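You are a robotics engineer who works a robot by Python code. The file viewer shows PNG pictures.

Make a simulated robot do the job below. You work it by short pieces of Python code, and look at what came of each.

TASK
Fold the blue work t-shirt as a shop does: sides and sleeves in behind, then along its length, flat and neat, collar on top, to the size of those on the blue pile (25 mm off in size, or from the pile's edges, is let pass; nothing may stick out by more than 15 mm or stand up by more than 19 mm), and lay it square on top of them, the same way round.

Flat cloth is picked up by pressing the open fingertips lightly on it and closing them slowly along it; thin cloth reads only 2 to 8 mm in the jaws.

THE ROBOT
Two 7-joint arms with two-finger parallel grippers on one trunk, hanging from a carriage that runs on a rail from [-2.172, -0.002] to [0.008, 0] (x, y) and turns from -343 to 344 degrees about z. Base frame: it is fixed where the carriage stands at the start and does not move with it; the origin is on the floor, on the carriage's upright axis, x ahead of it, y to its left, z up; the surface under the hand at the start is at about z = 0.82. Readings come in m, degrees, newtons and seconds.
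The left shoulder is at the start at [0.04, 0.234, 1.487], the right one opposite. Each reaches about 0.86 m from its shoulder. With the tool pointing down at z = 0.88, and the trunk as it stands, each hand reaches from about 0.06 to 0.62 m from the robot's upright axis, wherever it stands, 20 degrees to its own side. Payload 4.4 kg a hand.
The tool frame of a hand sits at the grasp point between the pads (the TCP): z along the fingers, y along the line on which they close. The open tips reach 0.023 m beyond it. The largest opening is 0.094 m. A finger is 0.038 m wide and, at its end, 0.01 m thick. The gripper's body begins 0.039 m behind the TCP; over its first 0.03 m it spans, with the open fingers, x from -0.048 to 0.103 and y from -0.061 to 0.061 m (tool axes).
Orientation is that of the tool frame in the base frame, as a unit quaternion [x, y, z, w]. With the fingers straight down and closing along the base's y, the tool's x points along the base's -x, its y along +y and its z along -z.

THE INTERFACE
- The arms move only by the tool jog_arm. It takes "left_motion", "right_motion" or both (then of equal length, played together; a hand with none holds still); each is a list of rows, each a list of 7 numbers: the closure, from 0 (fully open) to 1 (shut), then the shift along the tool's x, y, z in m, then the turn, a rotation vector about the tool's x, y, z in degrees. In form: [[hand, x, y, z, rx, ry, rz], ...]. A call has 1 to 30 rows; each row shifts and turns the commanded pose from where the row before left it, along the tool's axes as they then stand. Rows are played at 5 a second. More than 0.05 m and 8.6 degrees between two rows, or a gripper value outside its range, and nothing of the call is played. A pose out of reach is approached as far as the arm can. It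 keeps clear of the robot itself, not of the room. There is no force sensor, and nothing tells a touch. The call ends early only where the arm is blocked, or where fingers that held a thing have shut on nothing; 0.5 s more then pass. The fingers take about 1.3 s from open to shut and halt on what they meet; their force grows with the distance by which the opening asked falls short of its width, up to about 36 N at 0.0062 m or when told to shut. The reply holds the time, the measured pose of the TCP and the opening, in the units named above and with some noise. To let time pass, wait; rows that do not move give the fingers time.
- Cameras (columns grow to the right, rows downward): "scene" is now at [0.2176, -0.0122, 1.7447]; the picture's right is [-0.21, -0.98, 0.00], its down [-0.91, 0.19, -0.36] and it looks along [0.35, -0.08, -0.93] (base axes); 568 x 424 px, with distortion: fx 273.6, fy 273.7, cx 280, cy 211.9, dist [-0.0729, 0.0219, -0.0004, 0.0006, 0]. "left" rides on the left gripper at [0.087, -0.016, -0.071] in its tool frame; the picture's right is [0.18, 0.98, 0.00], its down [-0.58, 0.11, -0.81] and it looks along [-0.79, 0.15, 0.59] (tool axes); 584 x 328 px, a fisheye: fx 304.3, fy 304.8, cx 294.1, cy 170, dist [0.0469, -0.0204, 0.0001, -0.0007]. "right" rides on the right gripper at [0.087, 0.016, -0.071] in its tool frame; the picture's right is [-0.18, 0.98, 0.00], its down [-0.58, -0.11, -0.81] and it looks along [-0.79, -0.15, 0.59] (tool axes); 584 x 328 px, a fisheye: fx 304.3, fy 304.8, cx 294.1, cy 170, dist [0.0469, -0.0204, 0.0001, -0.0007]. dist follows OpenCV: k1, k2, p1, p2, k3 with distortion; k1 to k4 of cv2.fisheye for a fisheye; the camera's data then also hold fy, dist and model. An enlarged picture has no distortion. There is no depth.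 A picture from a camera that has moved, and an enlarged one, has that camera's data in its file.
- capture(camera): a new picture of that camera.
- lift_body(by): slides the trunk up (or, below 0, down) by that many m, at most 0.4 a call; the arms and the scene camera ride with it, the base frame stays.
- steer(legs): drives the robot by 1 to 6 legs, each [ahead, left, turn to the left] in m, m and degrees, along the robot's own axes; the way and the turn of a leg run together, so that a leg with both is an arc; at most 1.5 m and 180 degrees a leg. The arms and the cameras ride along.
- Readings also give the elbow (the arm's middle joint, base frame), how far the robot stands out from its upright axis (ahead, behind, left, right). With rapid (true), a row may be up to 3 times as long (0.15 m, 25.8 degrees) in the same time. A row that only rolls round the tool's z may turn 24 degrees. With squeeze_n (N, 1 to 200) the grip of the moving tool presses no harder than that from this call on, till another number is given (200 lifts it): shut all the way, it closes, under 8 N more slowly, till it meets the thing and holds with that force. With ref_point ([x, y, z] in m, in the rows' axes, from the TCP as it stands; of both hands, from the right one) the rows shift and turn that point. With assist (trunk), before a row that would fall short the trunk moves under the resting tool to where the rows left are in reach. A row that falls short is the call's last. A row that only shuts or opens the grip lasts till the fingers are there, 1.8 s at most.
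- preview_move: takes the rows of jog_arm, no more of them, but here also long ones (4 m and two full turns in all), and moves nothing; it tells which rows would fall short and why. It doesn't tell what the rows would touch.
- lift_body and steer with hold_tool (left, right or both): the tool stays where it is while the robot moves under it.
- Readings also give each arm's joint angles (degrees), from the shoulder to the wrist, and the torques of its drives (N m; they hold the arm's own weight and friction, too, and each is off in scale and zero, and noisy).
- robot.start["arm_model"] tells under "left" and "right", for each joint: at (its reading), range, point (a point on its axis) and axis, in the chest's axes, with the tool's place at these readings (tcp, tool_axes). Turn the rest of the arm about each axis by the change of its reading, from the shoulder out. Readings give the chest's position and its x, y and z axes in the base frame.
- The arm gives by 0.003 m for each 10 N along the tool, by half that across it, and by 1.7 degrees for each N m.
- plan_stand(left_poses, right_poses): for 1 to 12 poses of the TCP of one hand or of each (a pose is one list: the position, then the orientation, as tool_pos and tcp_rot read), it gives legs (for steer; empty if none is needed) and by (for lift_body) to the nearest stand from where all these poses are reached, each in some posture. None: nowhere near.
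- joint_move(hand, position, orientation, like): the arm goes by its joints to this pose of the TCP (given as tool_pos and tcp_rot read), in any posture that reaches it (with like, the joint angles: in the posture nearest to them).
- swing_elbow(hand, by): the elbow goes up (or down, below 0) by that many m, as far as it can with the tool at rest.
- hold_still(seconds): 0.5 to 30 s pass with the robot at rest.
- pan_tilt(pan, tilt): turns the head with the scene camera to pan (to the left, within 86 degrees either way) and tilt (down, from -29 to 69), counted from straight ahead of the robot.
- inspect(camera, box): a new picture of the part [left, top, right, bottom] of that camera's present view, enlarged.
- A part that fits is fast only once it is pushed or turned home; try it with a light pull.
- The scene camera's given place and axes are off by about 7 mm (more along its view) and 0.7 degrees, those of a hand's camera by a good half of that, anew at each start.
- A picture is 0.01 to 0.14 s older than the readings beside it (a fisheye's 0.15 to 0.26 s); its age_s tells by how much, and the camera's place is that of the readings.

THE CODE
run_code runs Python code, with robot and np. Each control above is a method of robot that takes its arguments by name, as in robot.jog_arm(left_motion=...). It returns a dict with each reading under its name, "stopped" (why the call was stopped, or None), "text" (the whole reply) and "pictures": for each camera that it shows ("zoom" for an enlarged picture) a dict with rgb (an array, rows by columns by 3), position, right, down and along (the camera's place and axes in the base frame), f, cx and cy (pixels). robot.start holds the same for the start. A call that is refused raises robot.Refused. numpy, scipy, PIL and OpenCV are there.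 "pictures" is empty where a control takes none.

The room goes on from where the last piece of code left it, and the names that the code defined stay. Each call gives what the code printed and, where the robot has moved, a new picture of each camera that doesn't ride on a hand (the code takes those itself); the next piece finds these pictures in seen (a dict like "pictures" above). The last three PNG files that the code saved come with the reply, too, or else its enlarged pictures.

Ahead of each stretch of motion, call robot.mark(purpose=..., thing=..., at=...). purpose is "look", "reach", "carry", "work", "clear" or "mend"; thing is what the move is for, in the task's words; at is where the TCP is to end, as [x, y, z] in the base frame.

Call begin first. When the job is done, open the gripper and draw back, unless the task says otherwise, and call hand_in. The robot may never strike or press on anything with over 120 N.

Request:
begin()

```text
The code runs in /workdir/runs/start0.
t: 0.0
left_tool_pos: [0.5046, 0.21, 1.0686]
left_tcp_rot: [0.0, 1.0, 0.0, 0.0]
left_opening: 0.094
left_joint angles: [32.0, 29.2, -43.9, 92.3, 42.2, -97.2, 39.0]
left_joint torques: [14.75, 3.94, 6.54, 5.52, 0.05, -0.07, -0.05]
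left_elbow: [0.238, 0.398, 1.213]
right_tool_pos: [0.4753, -0.2432, 1.083]
right_tcp_rot: [0.0, 1.0, 0.0, 0.0]
right_opening: 0.094
right_joint angles: [15.4, 7.2, -5.6, 100.2, 9.2, -114.8, 7.4]
right_joint torques: [14.03, 1.54, 1.53, 7.48, 0.0, -0.07, -0.27]
right_elbow: [0.169, -0.278, 1.137]
trunk travel left (down, up): [-0.624, 0.146]
robot x, y, heading: [-0.0033, 0.0011, 0.2]
stands out: [0.56, 0.09, 0.48, 0.34]
chest position: [-0.0, 0.0, 1.4871]
chest axes: [[1.0, 0.0, 0.0], [0.0, 1.0, 0.0], [0.0, 0.0, 1.0]]
head pan, tilt: [-12.0, 68.8]
at 0 s; pictures: scene
```

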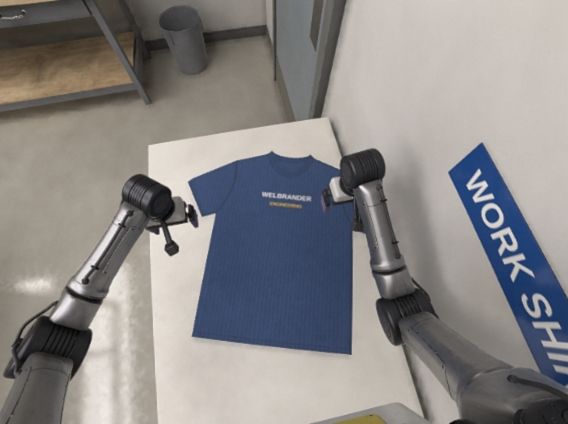

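```python
import json
for k,v in robot.start.items():
    if k!='pictures': print(k, ':', v)
p=robot.start['pictures']
for c in p:
    print(c,{k:v for k,v in p[c].items() if k!='rgb'})
r=robot.inspect(camera='scene',box=[140,110,440,424])
print({k:v for k,v in r['pictures']['zoom'].items() if k!='rgb'})
from PIL import Image
Image.fromarray(r['pictures']['zoom']['rgb']).save('z.png')
for c in ['left','right']:
    r=robot.capture(camera=c)
    Image.fromarray(r['pictures'][c]['rgb']).save(c+'.png')
    print({k:v for k,v in r['pictures'][c].items() if k!='rgb'})
```

```text
stopped : None
text : t: 0.0
left_tool_pos: [0.5046, 0.21, 1.0686]
left_tcp_rot: [0.0, 1.0, 0.0, 0.0]
left_opening: 0.094
left_joint angles: [32.0, 29.2, -43.9, 92.3, 42.2, -97.2, 39.0]
left_joint torques: [14.75, 3.94, 6.54, 5.52, 0.05, -0.07, -0.05]
left_elbow: [0.238, 0.398, 1.213]
right_tool_pos: [0.4753, -0.2432, 1.083]
right_tcp_rot: [0.0, 1.0, 0.0, 0.0]
right_opening: 0.094
right_joint angles: [15.4, 7.2, -5.6, 100.2, 9.2, -114.8, 7.4]
right_joint torques: [14.03, 1.54, 1.53, 7.48, 0.0, -0.07, -0.27]
right_elbow: [0.169, -0.278, 1.137]
trunk travel left (down, up): [-0.624, 0.146]
robot x, y, heading: [-0.0033, 0.0011, 0.2]
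stands out: [0.56, 0.09, 0.48, 0.34]
chest position: [-0.0, 0.0, 1.4871]
chest axes: [[1.0, 0.0, 0.0], [0.0, 1.0, 0.0], [0.0, 0.0, 1.0]]
head pan, tilt: [-12.0, 68.8]
t : 0.0
left_tool_pos : [0.5046, 0.21, 1.0686]
left_tcp_rot : [0.0, 1.0, 0.0, 0.0]
left_opening : 0.094
left_joint angles : [32.0, 29.2, -43.9, 92.3, 42.2, -97.2, 39.0]
left_joint torques : [14.75, 3.94, 6.54, 5.52, 0.05, -0.07, -0.05]
left_elbow : [0.238, 0.398, 1.213]
right_tool_pos : [0.4753, -0.2432, 1.083]
right_tcp_rot : [0.0, 1.0, 0.0, 0.0]
right_opening : 0.094
right_joint angles : [15.4, 7.2, -5.6, 100.2, 9.2, -114.8, 7.4]
right_joint torques : [14.03, 1.54, 1.53, 7.48, 0.0, -0.07, -0.27]
right_elbow : [0.169, -0.278, 1.137]
trunk travel left (down, up) : [-0.624, 0.146]
robot x, y, heading : [-0.0033, 0.0011, 0.2]
stands out : [0.56, 0.09, 0.48, 0.34]
chest position : [-0.0, 0.0, 1.4871]
chest axes : [[1.0, 0.0, 0.0], [0.0, 1.0, 0.0], [0.0, 0.0, 1.0]]
head pan, tilt : [-12.0, 68.8]
arm_model : {'left': {'at': [32.04, 29.24, -43.88, 92.27, 42.18, -97.21, 38.96], 'range': [[-66.0, 170.0], [-23.0, 147.0], [-147.0, 147.0], [2.0, 144.0], [-164.0, 164.0], [-115.0, 115.0], [-172.0, 172.0]], 'point': [[0.04, 0.1614, 0.0], [0.04, 0.2344, 0.0], [0.092, 0.2892, -0.0831], [0.2381, 0.3984, -0.274], [0.3339, 0.3479, -0.284], [0.5047, 0.2099, -0.2565], [0.5047, 0.2099, -0.3115]], 'axis': [[0.0, -1.0, 0.0], [0.8477, 0.0, 0.5305], [-0.4629, -0.4885, 0.7397], [-0.4008, -0.6289, -0.6662], [-0.7717, 0.6237, -0.1245], [-0.6286, -0.7778, 0.0], [0.0008, -0.0006, 1.0]], 'slides': [False, False, False, False, False, False, False], 'tcp': [0.5046, 0.21, -0.4185], 'tool_axes': [[-1.0, -0.0003, 0.0008], [-0.0003, 1.0, 0.0006], [-0.0008, 0.0006, -1.0]]}, 'right': {'at': [15.4, 7.17, -5.59, 100.22, 9.23, -114.77, 7.43], 'range':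 [[-66.0, 170.0], [-23.0, 147.0], [-147.0, 147.0], [2.0, 144.0], [-164.0, 164.0], [-115.0, 115.0], [-172.0, 172.0]], 'point': [[0.04, -0.1614, 0.0], [0.04, -0.2343, 0.0], [0.0696, -0.2484, -0.1074], [0.1688, -0.2781, -0.3503], [0.2761, -0.2692, -0.3348], [0.4754, -0.2432, -0.2421], [0.4754, -0.2432, -0.2971]], 'axis': [[0.0, -1.0, 0.0], [-0.9641, 0.0, -0.2656], [0.2636, -0.1248, -0.9565], [0.0609, -0.9875, 0.1456], [0.9007, 0.1173, 0.4184], [0.1292, -0.9916, -0.0001], [-0.0006, 0.0, -1.0]], 'slides': [False, False, False, False, False, False, False], 'tcp': [0.4753, -0.2432, -0.4041], 'tool_axes': [[-1.0, 0.0001, 0.0006], [0.0001, 1.0, 0.0], [-0.0006, 0.0, -1.0]]}}
scene {'position': array([ 0.2176, -0.0122,  1.7447]), 'right': array([-0.2071, -0.9783,  0.    ]), 'down': array([-0.9118,  0.1931, -0.3624]), 'along': array([ 0.3545, -0.0751, -0.932 ]), 'f': 273.6, 'cx': 280.0, 'cy': 211.9, 'fy': 273.7, 'dist': array([-0.0729,  0.0219, -0.0004,  0.0006,  0.    ]), 'model': 'radial', 'age_s': 0.029}
right {'position': array([ 0.3883, -0.2269,  1.1539]), 'right': array([ 1.845e-01,  9.828e-01, -6.000e-04]), 'down': array([ 0.5824, -0.1089,  0.8055]), 'along': array([ 0.7916, -0.149 , -0.5925]), 'f': 304.3, 'cx': 294.1, 'cy': 170.0, 'fy': 304.8, 'dist': array([ 0.0469, -0.0204,  0.0001, -0.0007]), 'model': 'fisheye', 'age_s': 0.19}
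left {'position': array([0.4172, 0.1928, 1.1398]), 'right': array([-1.84e-01,  9.83e-01,  3.00e-04]), 'down': array([0.5826, 0.1088, 0.8054]), 'along': array([ 0.7916,  0.1484, -0.5926]), 'f': 304.3, 'cx': 294.1, 'cy': 170.0, 'fy': 304.8, 'dist': array([ 0.0469, -0.0204,  0.0001, -0.0007]), 'model': 'fisheye', 'age_s': 0.199}
{'position': array([ 0.2176, -0.0122,  1.7447]), 'right': array([-0.2071, -0.9783,  0.    ]), 'down': array([-0.9118,  0.1931, -0.3624]), 'along': array([ 0.3545, -0.0751, -0.932 ]), 'f': 350.5, 'cx': 270.5, 'cy': 134.4, 'age_s': 0.029}
{'position': array([0.4172, 0.1928, 1.1398]), 'right': array([-1.84e-01,  9.83e-01,  3.00e-04]), 'down': array([0.5826, 0.1088, 0.8054]), 'along': array([ 0.7916,  0.1484, -0.5926]), 'f': 304.3, 'cx': 294.1, 'cy': 170.0, 'fy': 304.8, 'dist': array([ 0.0469, -0.0204,  0.0001, -0.0007]), 'model': 'fisheye', 'age_s': 0.199}
{'position': array([ 0.3883, -0.2269,  1.1539]), 'right': array([ 1.845e-01,  9.828e-01, -6.000e-04]), 'down': array([ 0.5824, -0.1089,  0.8055]), 'along': array([ 0.7916, -0.149 , -0.5925]), 'f': 304.3, 'cx': 294.1, 'cy': 170.0, 'fy': 304.8, 'dist': array([ 0.0469, -0.0204,  0.0001, -0.0007]), 'model': 'fisheye', 'age_s': 0.19}
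at 0 s; pictures: z.png, left.png, right.png
```

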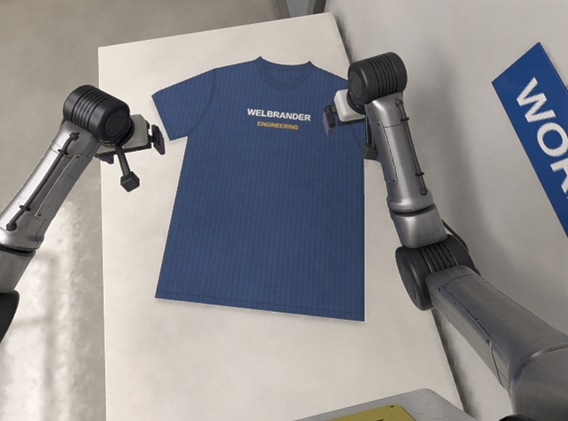

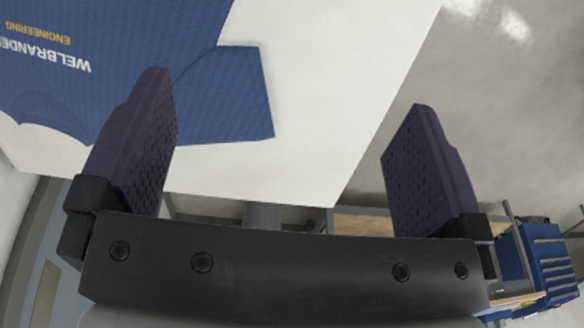

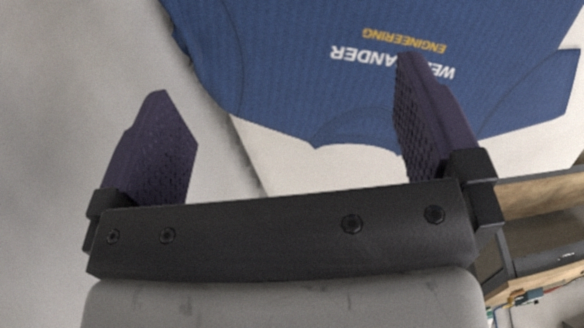

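```python
import cv2, numpy as np
from PIL import Image, ImageDraw
from scipy.spatial.transform import Rotation as Rot
def proj(c,P):
    P=np.asarray(P,float); sh=P.shape[:-1]; P=P.reshape(-1,3)-c['position']
    X=P@c['right']; Y=P@c['down']; Z=P@c['along']
    f=c['f']; fy=c.get('fy',f)
    m=c.get('model',None)
    if m=='fisheye':
        r=np.hypot(X,Y); th=np.arctan2(r,Z); k=c['dist']
        td=th*(1+k[0]*th**2+k[1]*th**4+k[2]*th**6+k[3]*th**8)
        s=td/np.maximum(r,1e-9); x=X*s; y=Y*s
        bad=th>1.4
    else:
        x=X/np.maximum(Z,1e-6); y=Y/np.maximum(Z,1e-6); bad=Z<=0.01
        if m=='radial':
            k1,k2,p1,p2,k3=c['dist']; r2=x*x+y*y; bad|=r2>2.5
            g=1+k1*r2+k2*r2**2+k3*r2**3
            x,y=x*g+2*p1*x*y+p2*(r2+2*x*x), y*g+p1*(r2+2*y*y)+2*p2*x*y
    uv=np.stack([x*f+c['cx'],y*fy+c['cy']],-1); uv[bad]=-1000
    return uv.reshape(sh+(2,))
def ray(c,u,v):
    f=c['f']; fy=c.get('fy',f); m=c.get('model',None)
    K=np.array([[f,0,c['cx']],[0,fy,c['cy']],[0,0,1.]])
    pt=np.array([[[u,v]]],float)
    if m=='fisheye': x,y=cv2.fisheye.undistortPoints(pt,K,np.array(c['dist'],float))[0,0]
    elif m=='radial': x,y=cv2.undistortPointsIter(pt,K,np.array(c['dist'],float),None,None,(3,50,1e-9))[0,0]
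    else: x=(u-c['cx'])/f; y=(v-c['cy'])/fy
    d=x*c['right']+y*c['down']+c['along']; return d/np.linalg.norm(d)
def hit(c,u,v,z=0.82):
    d=ray(c,u,v); return c['position']+d*(z-c['position'][2])/d[2]
def tri(obs):
    A=np.zeros((3,3)); b=np.zeros(3)
    for c,u,v in obs:
        d=ray(c,u,v); M=np.eye(3)-np.outer(d,d); A+=M; b+=M@c['position']
    P=np.linalg.solve(A,b)
    return P,[np.round(proj(c,P)-[u,v],1) for c,u,v in obs]
def ortho(c,x0,x1,y0,y1,z=0.82,res=0.001,grid=0.05,name=None):
    # picture up = +x, left = +y
    xs=np.arange(x1,x0,-res); ys=np.arange(y1,y0,-res)
    X,Y=np.meshgrid(xs,ys,indexing='ij')
    uv=proj(c,np.stack([X,Y,np.full_like(X,z)],-1)).astype(np.float32)
    im=cv2.remap(c['rgb'],uv[...,0],uv[...,1],cv2.INTER_CUBIC)
    if name:
        I=Image.fromarray(im); d=ImageDraw.Draw(I,'RGBA')
        if grid:
            for gx in np.arange(np.ceil(x0/grid)*grid,x1,grid):
                r=(x1-gx)/res; d.line([(0,r),(I.width,r)],fill=(255,60,0,70)); d.text((2,r-10),'%.2f'%gx,fill=(255,0,0))
            for gy in np.arange(np.ceil(y0/grid)*grid,y1,grid):
                r=(y1-gy)/res; d.line([(r,0),(r,I.height)],fill=(255,60,0,70)); d.text((r+1,2),'%.2f'%gy,fill=(255,0,0))
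        I.save(name)
    return im
def cap(c): return robot.capture(camera=c)['pictures'][c]
def zoom(c,box): return robot.inspect(camera=c,box=box)['pictures']['zoom']
def save(c,name,s=1):
    im=c['rgb']
    if s!=1: im=cv2.resize(im,None,fx=s,fy=s,interpolation=cv2.INTER_CUBIC)
    Image.fromarray(im).save(name)
S0=cap('scene'); L0=cap('left'); R0=cap('right')
ortho(S0,-0.15,0.95,-0.6,0.45,name='o.png',res=0.0012)
ortho(R0,0.15,0.95,-0.6,0.45,name='or.png',res=0.0012)
ortho(L0,0.15,0.95,-0.6,0.45,name='ol.png',res=0.0012)
```

```text
at 0 s; pictures: o.png, or.png, ol.png
```

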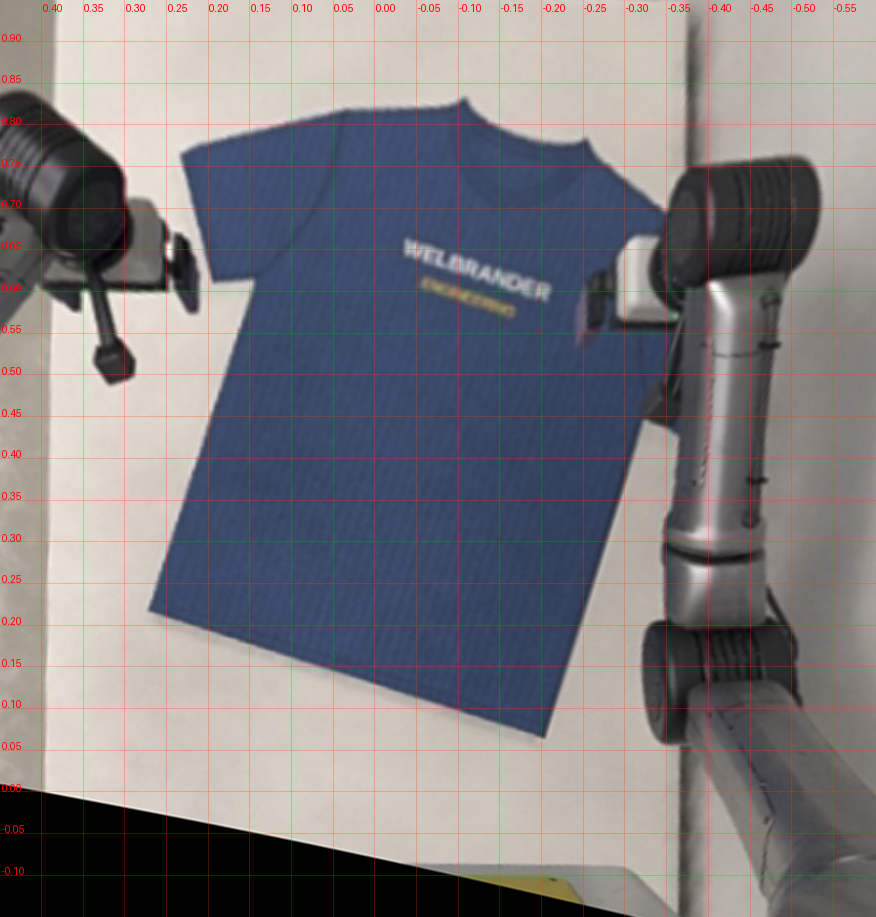

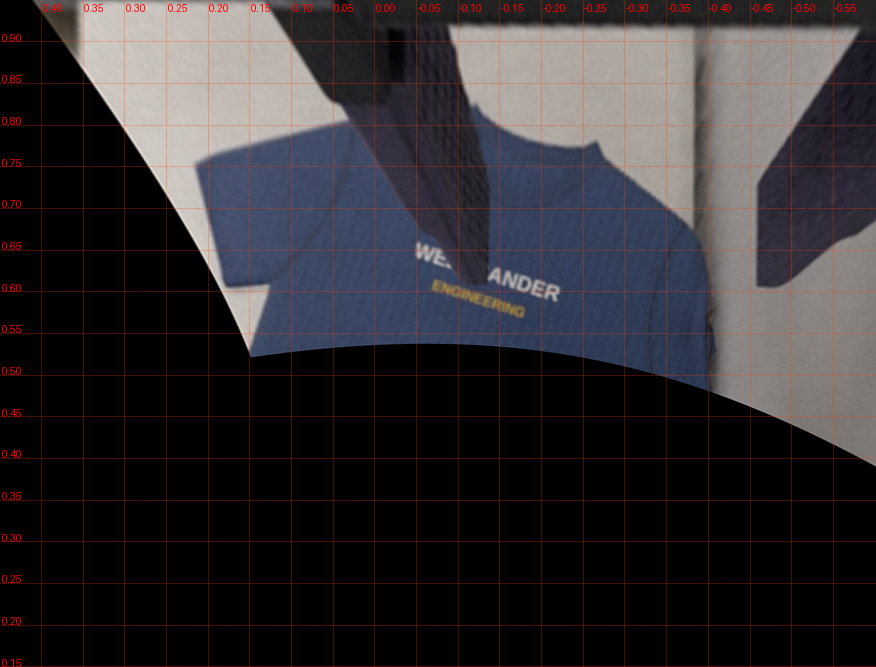

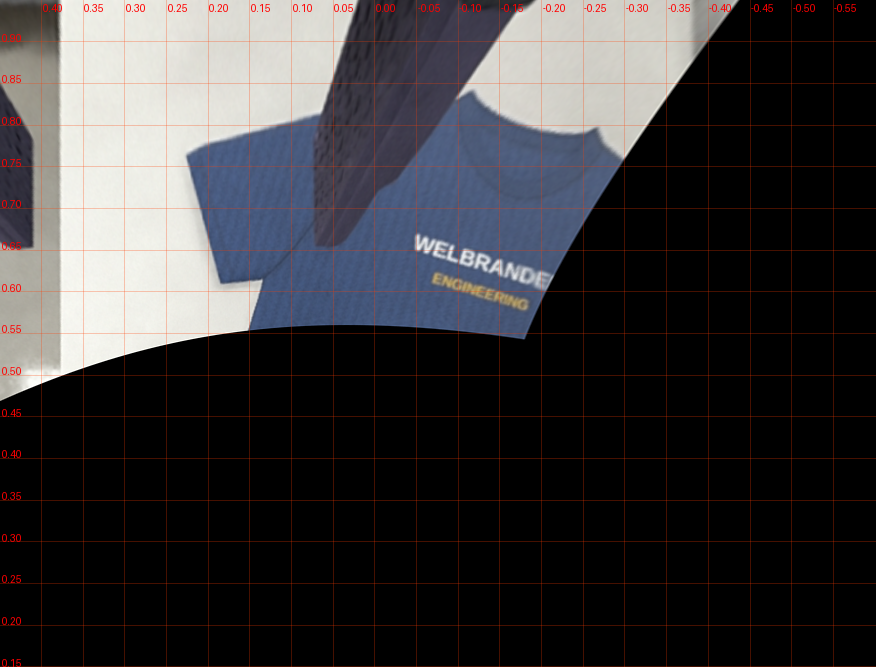

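```python
robot.mark(purpose='look',thing='blue pile',at=[0.5046,0.21,1.0686])
r=robot.pan_tilt(pan=86,tilt=66)
print(r['text'])
S1=cap('scene'); save(S1,'s1.png',2)
print({k:v for k,v in S1.items() if k!='rgb'})
```

```text
t: 2.1
left_tool_pos: [0.5046, 0.21, 1.0686]
left_tcp_rot: [0.0, 1.0, 0.0, 0.0]
left_opening: 0.094
left_joint angles: [32.0, 29.2, -43.9, 92.3, 42.2, -97.2, 39.0]
left_joint torques: [14.79, 3.98, 6.38, 5.46, 0.06, -0.1, -0.06]
left_elbow: [0.238, 0.398, 1.213]
right_tool_pos: [0.4753, -0.2432, 1.083]
right_tcp_rot: [0.0, 1.0, 0.0, 0.0]
right_opening: 0.094
right_joint angles: [15.4, 7.2, -5.6, 100.2, 9.2, -114.8, 7.4]
right_joint torques: [14.05, 1.55, 1.45, 7.48, -0.02, -0.08, -0.25]
right_elbow: [0.169, -0.278, 1.137]
trunk travel left (down, up): [-0.624, 0.146]
robot x, y, heading: [-0.0033, 0.0011, 0.2]
stands out: [0.56, 0.09, 0.48, 0.34]
chest position: [-0.0, 0.0, 1.4871]
chest axes: [[1.0, 0.0, 0.0], [0.0, 1.0, 0.0], [0.0, 0.0, 1.0]]
head pan, tilt: [86.0, 66.0]
{'position': array([0.1644, 0.0625, 1.7476]), 'right': array([ 0.9976, -0.0695,  0.    ]), 'down': array([-0.0635, -0.9117, -0.4059]), 'along': array([ 0.0282,  0.405 , -0.9139]), 'f': 273.6, 'cx': 280.0, 'cy': 211.9, 'fy': 273.7, 'dist': array([-0.0729,  0.0219, -0.0004,  0.0006,  0.    ]), 'model': 'radial', 'age_s': 0.032}
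at 2 s; pictures: scene, s1.png
```

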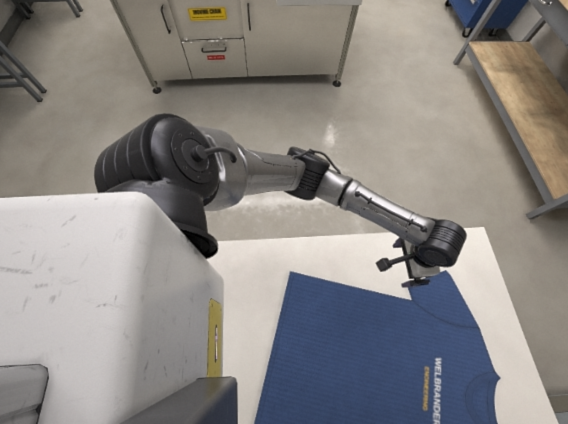

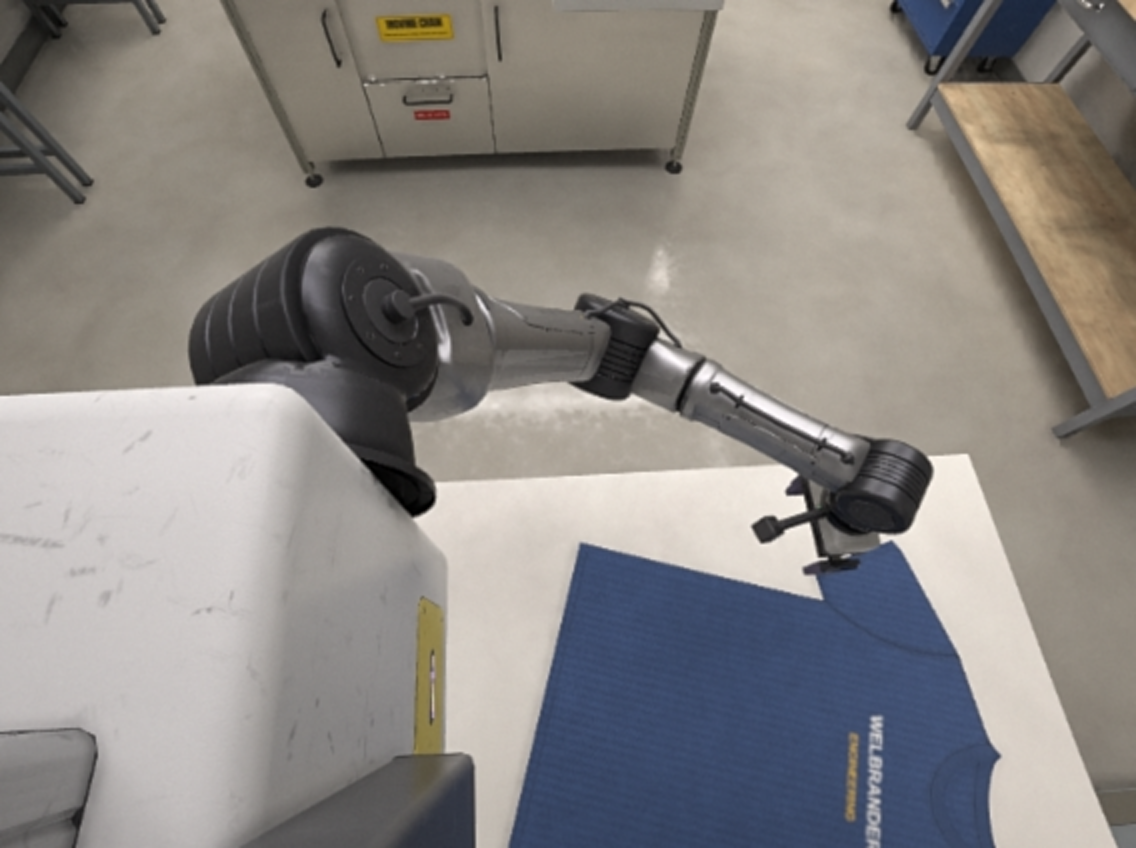

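```python
robot.mark(purpose='look',thing='wall and table edge',at=[0.5046,0.21,1.0686])
r=robot.pan_tilt(pan=-80,tilt=62)
S2=cap('scene'); save(S2,'s2.png',2); save(S0,'s0.png',2)
print({k:v for k,v in S2.items() if k!='rgb'})
```

```text
{'position': array([ 0.1719, -0.0671,  1.7522]), 'right': array([-0.9847, -0.1742,  0.    ]), 'down': array([-0.1538,  0.8694, -0.4696]), 'along': array([ 0.0818, -0.4624, -0.8829]), 'f': 273.6, 'cx': 280.0, 'cy': 211.9, 'fy': 273.7, 'dist': array([-0.0729,  0.0219, -0.0004,  0.0006,  0.    ]), 'model': 'radial', 'age_s': 0.023}
at 5 s; pictures: scene, s2.png, s0.png
```

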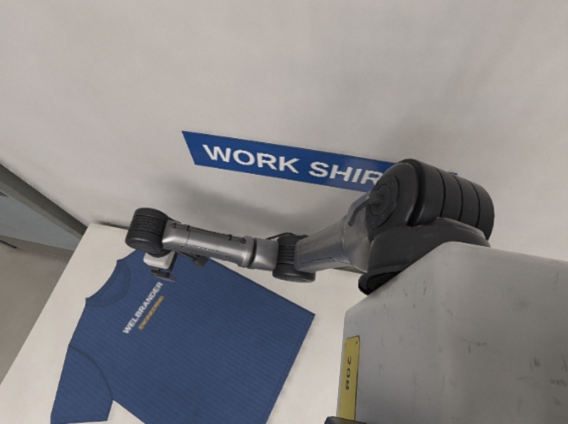

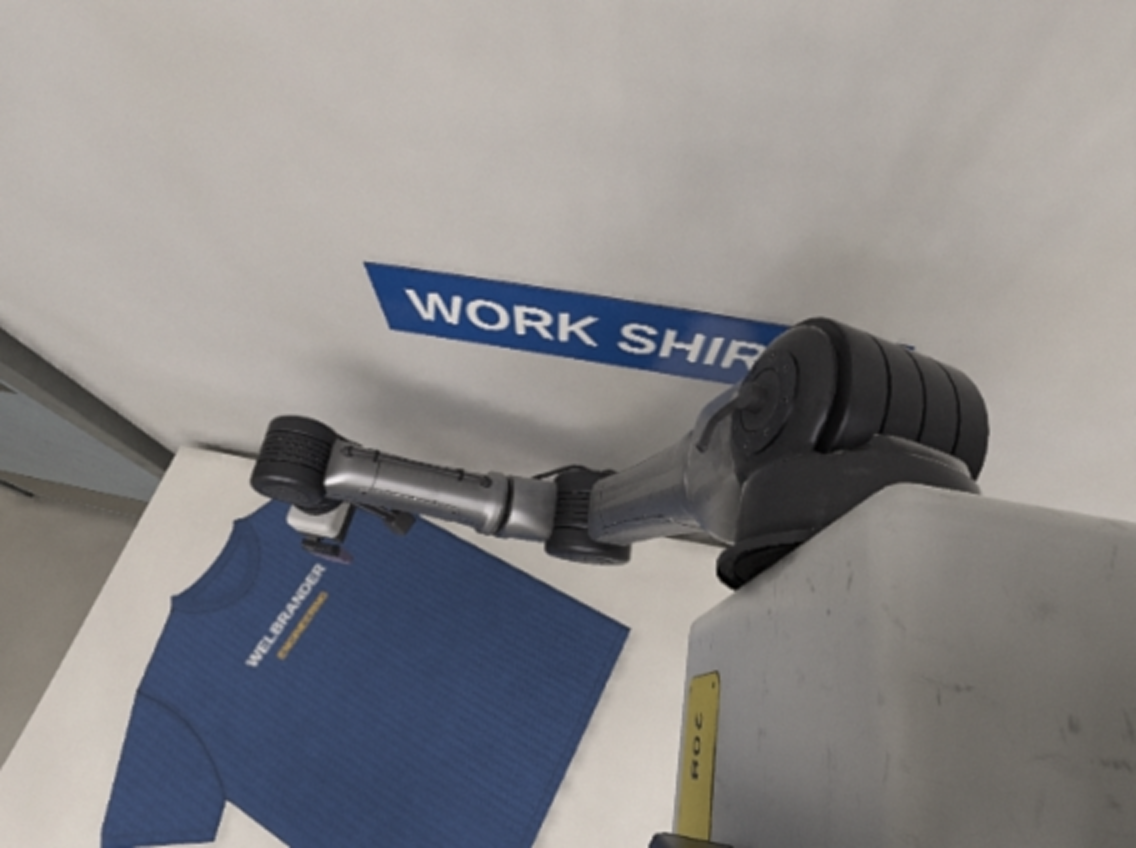

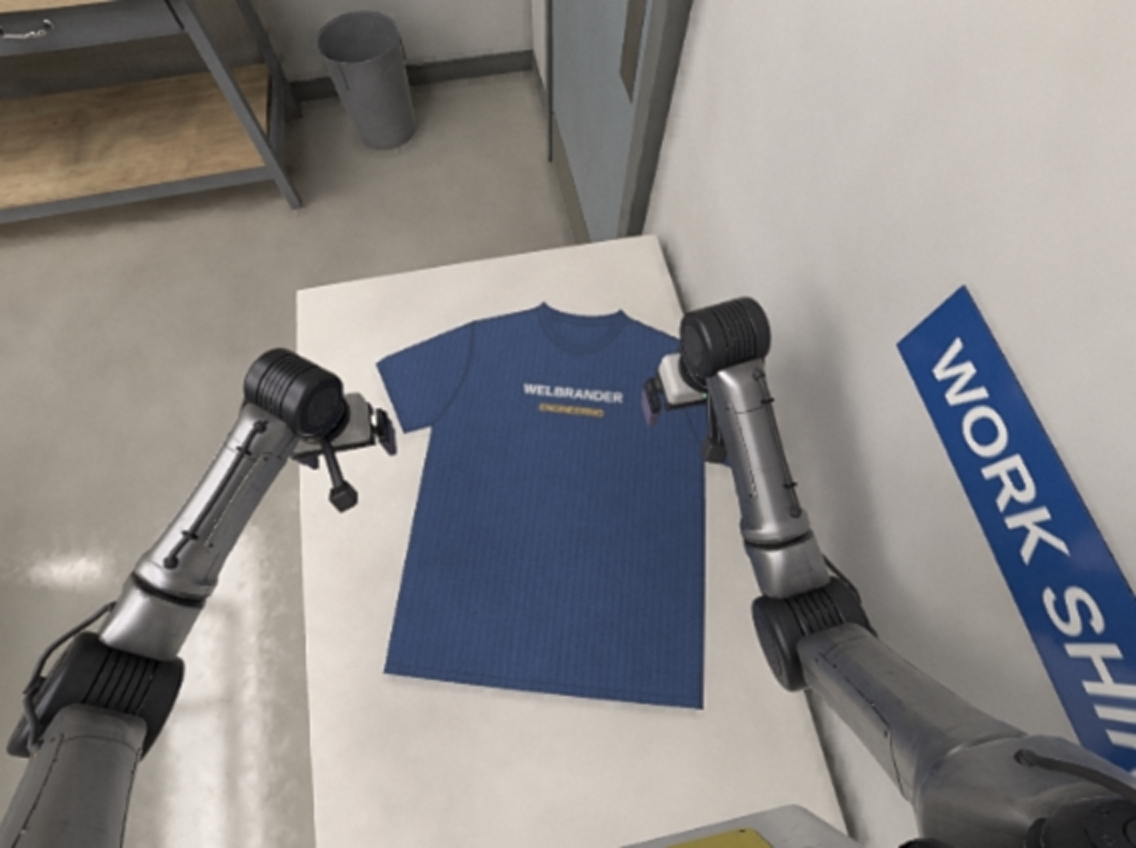

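```python
def h2(u,v): return (u+0.5)/2-0.5,(v+0.5)/2-0.5
print(tri([(S0,*h2(963,286)),(S2,*h2(363,262))]))
print(tri([(S0,*h2(897,344)),(S2,*h2(389,328))]))
print('table corner R',hit(S0,*h2(655,235)),hit(S2,*h2(179,447)))
print('table corner L',hit(S0,*h2(297,290)),hit(S1,*h2(968,454)))
print('wall/floor',hit(S0,*h2(531,68),z=0),hit(S0,*h2(590,240),z=0))
print('hem L',tri([(S0,*h2(384,672)),(S1,*h2(581,543))]),hit(S0,*h2(384,672)),hit(S1,*h2(581,543)))
print('hem R',tri([(S0,*h2(703,709)),(S2,*h2(629,628))]),hit(S0,*h2(703,709)),hit(S2,*h2(629,628)))
print('sleeve L', tri([(S0,*h2(376,363)),(L0,274,137)]), tri([(S0,*h2(404,433)),(L0,259,47)]))
```

```text
(array([ 0.40018544, -0.37603103,  1.4003364 ]), [array([ 1.7, -2.3]), array([1.2, 2.1])])
(array([ 0.39721074, -0.36874278,  1.31669749]), [array([ 1.4, -2.1]), array([1.1, 1.9])])
table corner R [ 0.94878886 -0.37170787  0.82      ] [ 0.98260489 -0.37600932  0.82      ]
table corner L [0.97014568 0.3809969  0.82      ] [0.95059414 0.35946753 0.82      ]
wall/floor [ 2.68873458 -0.39140362  0.        ] [ 1.6251142  -0.42996901  0.        ]
hem L (array([0.21197233, 0.22816529, 0.94960897]), [array([1.5, 2.2]), array([ 2. , -1.3])]) [0.21830424 0.27127197 0.82      ] [0.2123971  0.25126391 0.82      ]
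hem R (array([ 0.09310649, -0.17833631,  0.96735291]), [array([ 1.5, -2.2]), array([1.3, 2.2])]) [ 0.06448068 -0.20359879  0.82      ] [ 0.08336267 -0.20541625  0.82      ]
sleeve L (array([0.76014304, 0.22826844, 0.82663515]), [array([0.8, 0.2]), array([1.5, 1.1])]) (array([0.60073126, 0.18845113, 0.8403704 ]), [array([0.5, 0.5]), array([0.9, 1.9])])
at 5 s; pictures: none, as the robot has not moved
```

```python
robot.mark(purpose='look',thing='blue pile',at=[-0.21,0.505,1.0686])
r=robot.steer(legs=[[0,0,90]])
print(r['text'])
r=robot.pan_tilt(pan=80,tilt=50)
S3=cap('scene'); save(S3,'s3.png',2)
print({k:v for k,v in S3.items() if k!='rgb'})
```

```text
t: 9.1
left_tool_pos: [-0.2036, 0.5073, 1.0687]
left_tcp_rot: [-0.703, 0.711, 0.0, 0.0]
left_opening: 0.094
left_joint angles: [32.0, 29.3, -43.9, 92.3, 42.2, -97.2, 38.9]
left_joint torques: [14.55, 3.98, 6.39, 5.52, 0.03, -0.13, -0.02]
left_elbow: [-0.395, 0.243, 1.213]
right_tool_pos: [0.2491, 0.4721, 1.0829]
right_tcp_rot: [-0.702, 0.712, -0.001, -0.001]
right_opening: 0.094
right_joint angles: [15.4, 7.2, -5.6, 100.2, 9.2, -114.8, 7.4]
right_joint torques: [13.92, 1.29, 1.61, 7.53, 0.04, 0.0, -0.27]
right_elbow: [0.28, 0.165, 1.137]
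trunk travel left (down, up): [-0.624, 0.146]
robot x, y, heading: [0.0011, -0.0025, 89.2]
stands out: [0.56, 0.09, 0.48, 0.34]
chest position: [-0.0002, 0.0, 1.4871]
chest axes: [[0.0131, 0.9999, 0.0], [-0.9999, 0.0131, 0.0002], [0.0002, 0.0, 1.0]]
head pan, tilt: [-80.0, 62.0]
{'position': array([-0.0786,  0.1754,  1.7681]), 'right': array([0.1874, 0.9823, 0.    ]), 'down': array([ 0.7515, -0.1434, -0.644 ]), 'along': array([-0.6326,  0.1207, -0.765 ]), 'f': 273.6, 'cx': 280.0, 'cy': 211.9, 'fy': 273.7, 'dist': array([-0.0729,  0.0219, -0.0004,  0.0006,  0.    ]), 'model': 'radial', 'age_s': 0.044}
at 12 s; pictures: scene, s3.png
```

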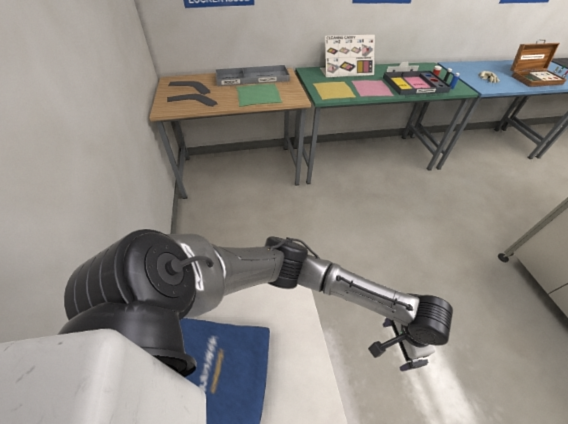

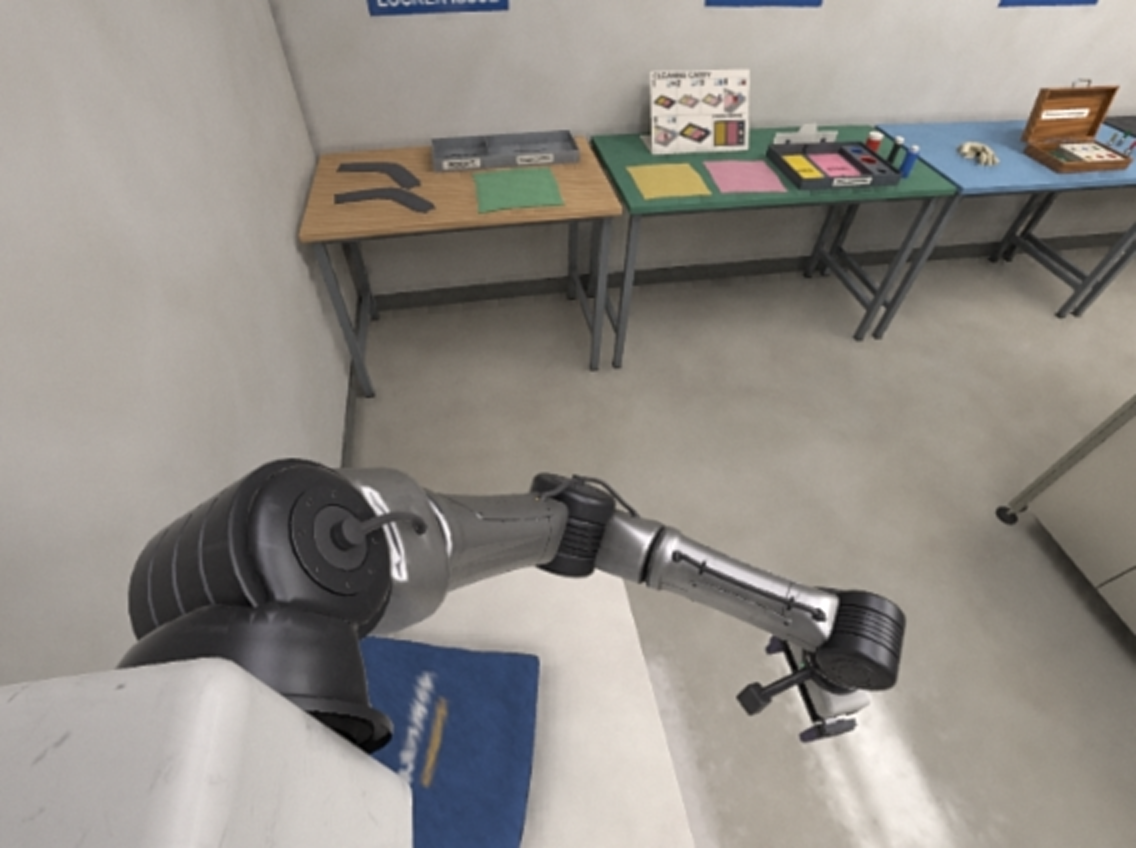

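```python
ortho(S3,-1.2,0.0,-0.45,0.45,z=0.85,name='o.png',res=0.0012)
Z=zoom('scene',[160,290,320,424]); save(Z,'z.png',2)
```

```text
at 12 s; pictures: o.png, z.png
```

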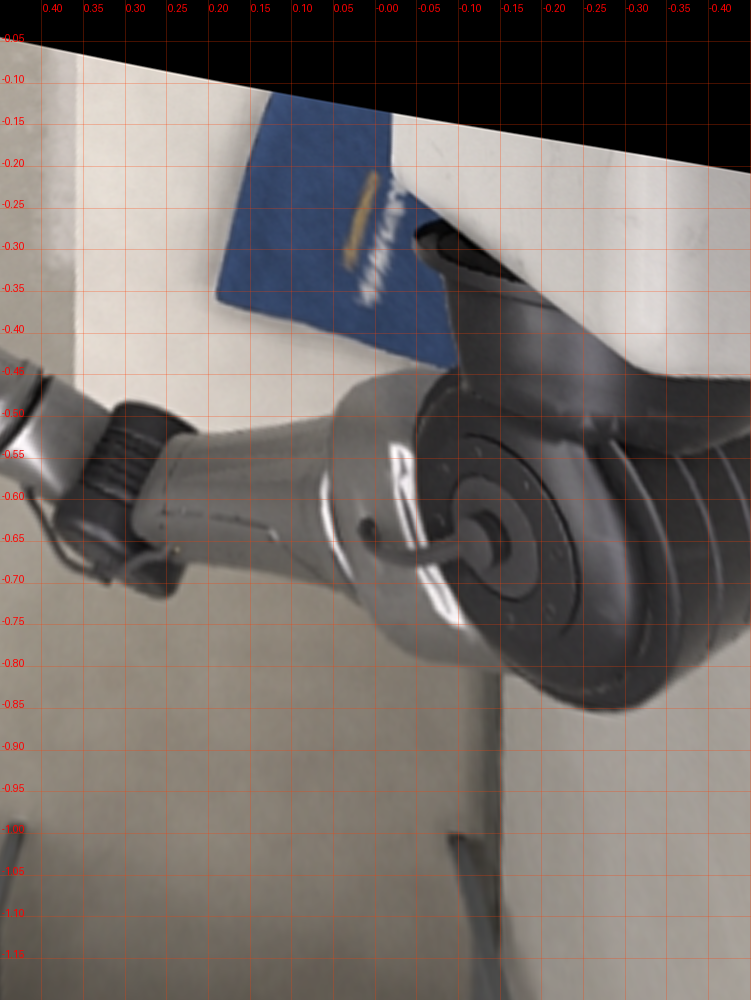

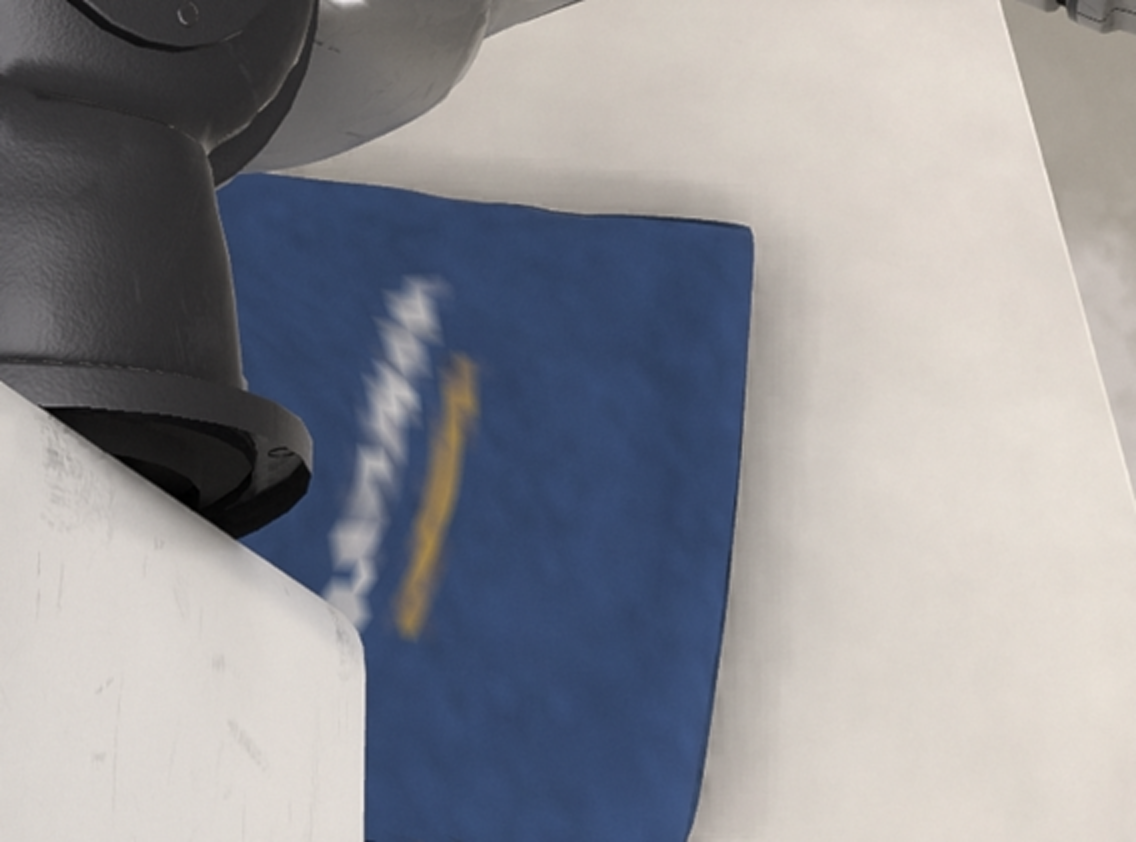

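```python
robot.mark(purpose='look',thing='blue pile',at=[-0.53,0.13,1.0686])
r=robot.steer(legs=[[0,0,54]])
print(r['text'])
r=robot.pan_tilt(pan=45,tilt=69)
S4=cap('scene'); save(S4,'s4.png',2)
print({k:v for k,v in S4.items() if k!='rgb'})
ortho(S4,-0.75,0.1,-0.45,0.45,z=0.85,name='o.png',res=0.001)
```

```text
t: 14.8
left_tool_pos: [-0.5303, 0.1318, 1.0685]
left_tcp_rot: [0.95, -0.313, 0.0, 0.0]
left_opening: 0.094
left_joint angles: [32.0, 29.3, -43.9, 92.3, 42.2, -97.2, 39.0]
left_joint torques: [15.14, 3.44, 6.22, 5.25, -0.07, -0.19, -0.01]
left_elbow: [-0.428, -0.178, 1.213]
right_tool_pos: [-0.2371, 0.4786, 1.083]
right_tcp_rot: [0.95, -0.313, 0.0, 0.0]
right_opening: 0.094
right_joint angles: [15.4, 7.2, -5.6, 100.2, 9.2, -114.8, 7.4]
right_joint torques: [13.61, 1.09, 1.68, 7.84, 0.1, 0.02, -0.29]
right_elbow: [0.03, 0.324, 1.137]
trunk travel left (down, up): [-0.624, 0.146]
robot x, y, heading: [0.0013, -0.0041, 143.5]
stands out: [0.56, 0.09, 0.48, 0.34]
chest position: [-0.0, 0.0001, 1.4871]
chest axes: [[-0.8034, 0.5954, 0.0], [-0.5954, -0.8034, -0.0001], [-0.0001, -0.0001, 1.0]]
head pan, tilt: [80.0, 49.9]
{'position': array([-0.1868,  0.0866,  1.7447]), 'right': array([-0.1477,  0.989 ,  0.    ]), 'down': array([ 0.9217,  0.1376, -0.3627]), 'along': array([-0.3587, -0.0536, -0.9319]), 'f': 273.6, 'cx': 280.0, 'cy': 211.9, 'fy': 273.7, 'dist': array([-0.0729,  0.0219, -0.0004,  0.0006,  0.    ]), 'model': 'radial', 'age_s': 0.049}
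at 16 s; pictures: scene, s4.png, o.png
```

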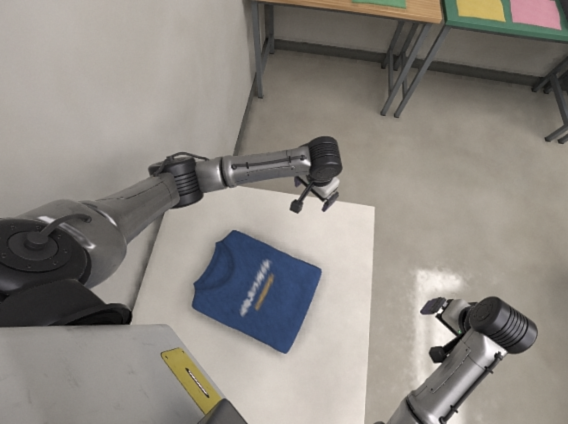

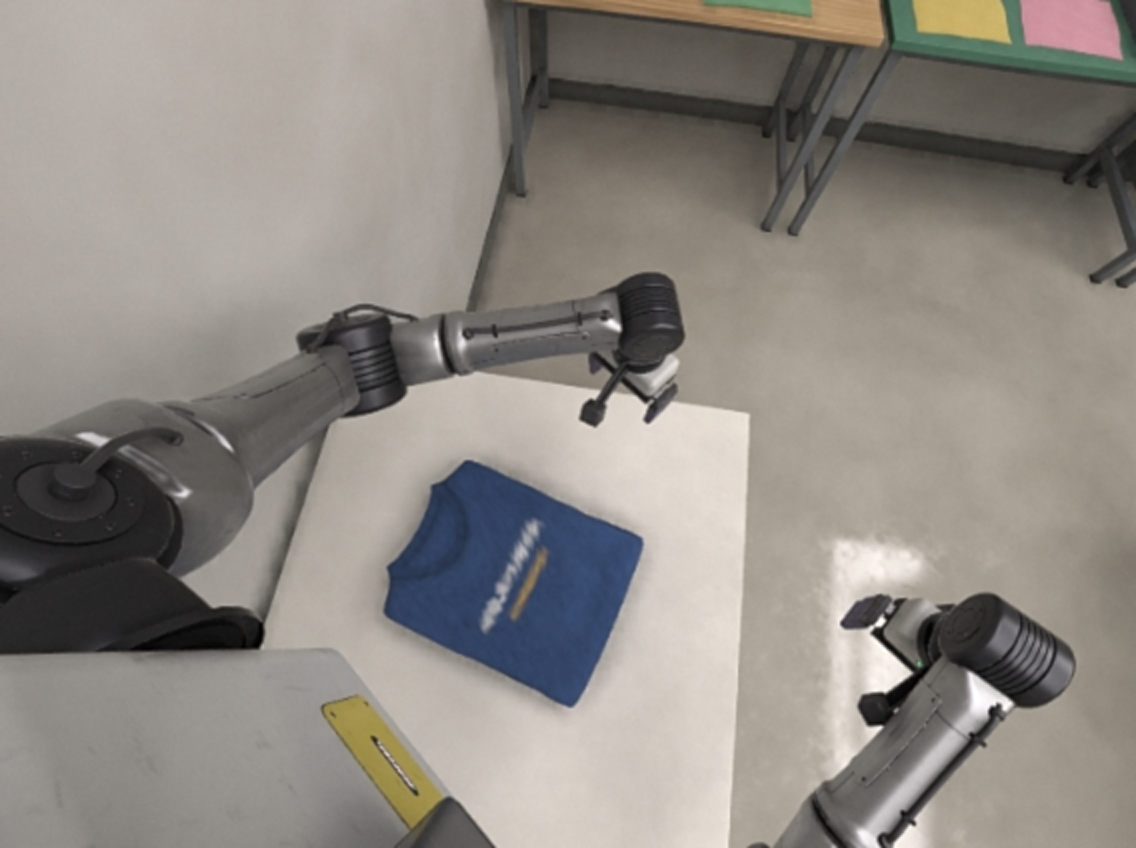

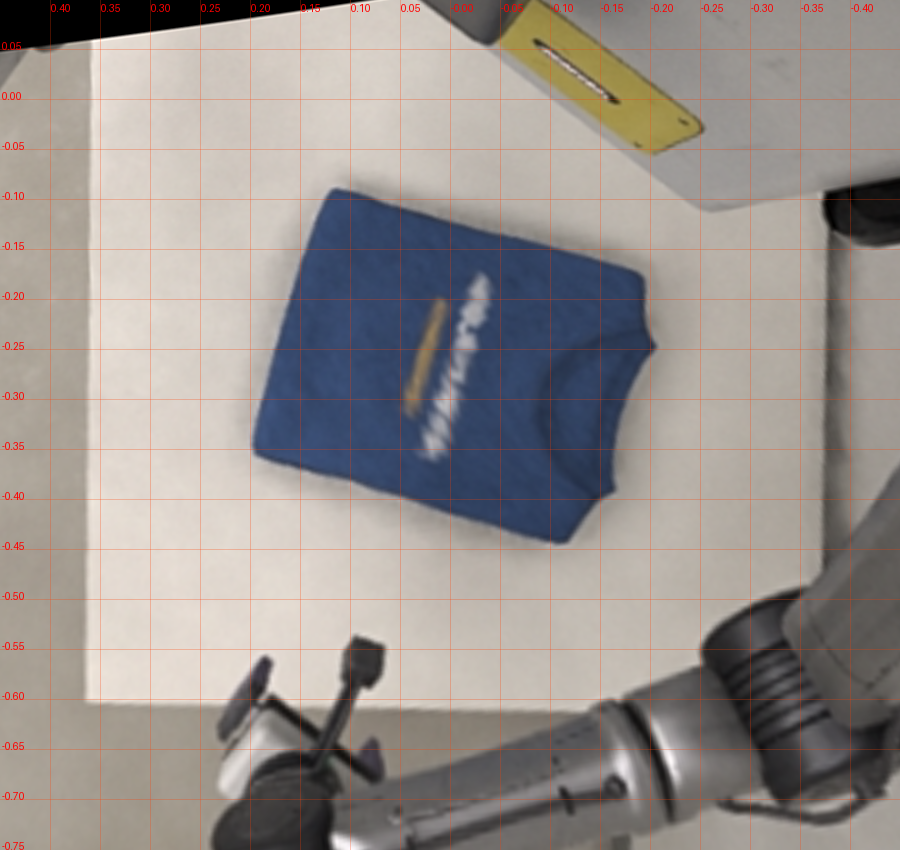

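```python
Z4=zoom('scene',[180,220,340,360]); save(Z4,'z.png',2)
Z4l=zoom('scene',[270,160,370,235]); Z4r=zoom('scene',[400,280,510,370])
st4=r
def tool(r,h):
    return np.array(r[h+'_tool_pos']), Rot.from_quat(r[h+'_tcp_rot']).as_matrix()
def overlay(c,pts,name,s=2):
    im=cv2.resize(c['rgb'],None,fx=s,fy=s,interpolation=cv2.INTER_CUBIC)
    for u,v in proj(c,np.array(pts)):
        cv2.circle(im,(int(round((u+.5)*s-.5)),int(round((v+.5)*s-.5))),3,(255,0,0),-1)
    Image.fromarray(im).save(name)
def handpts(r,h):
    p,R=tool(r,h); o=r[h+'_opening']/2
    loc=[[0,0,0],[0,o,0.023],[0,-o,0.023],[0.087,-0.016 if h=='left' else 0.016,-0.071]]
    return [p+R@np.array(l) for l in loc]
overlay(Z4l,handpts(r,'left'),'a.png'); overlay(Z4r,handpts(r,'right'),'b.png')
```

```text
at 16 s; pictures: z.png, a.png, b.png
```

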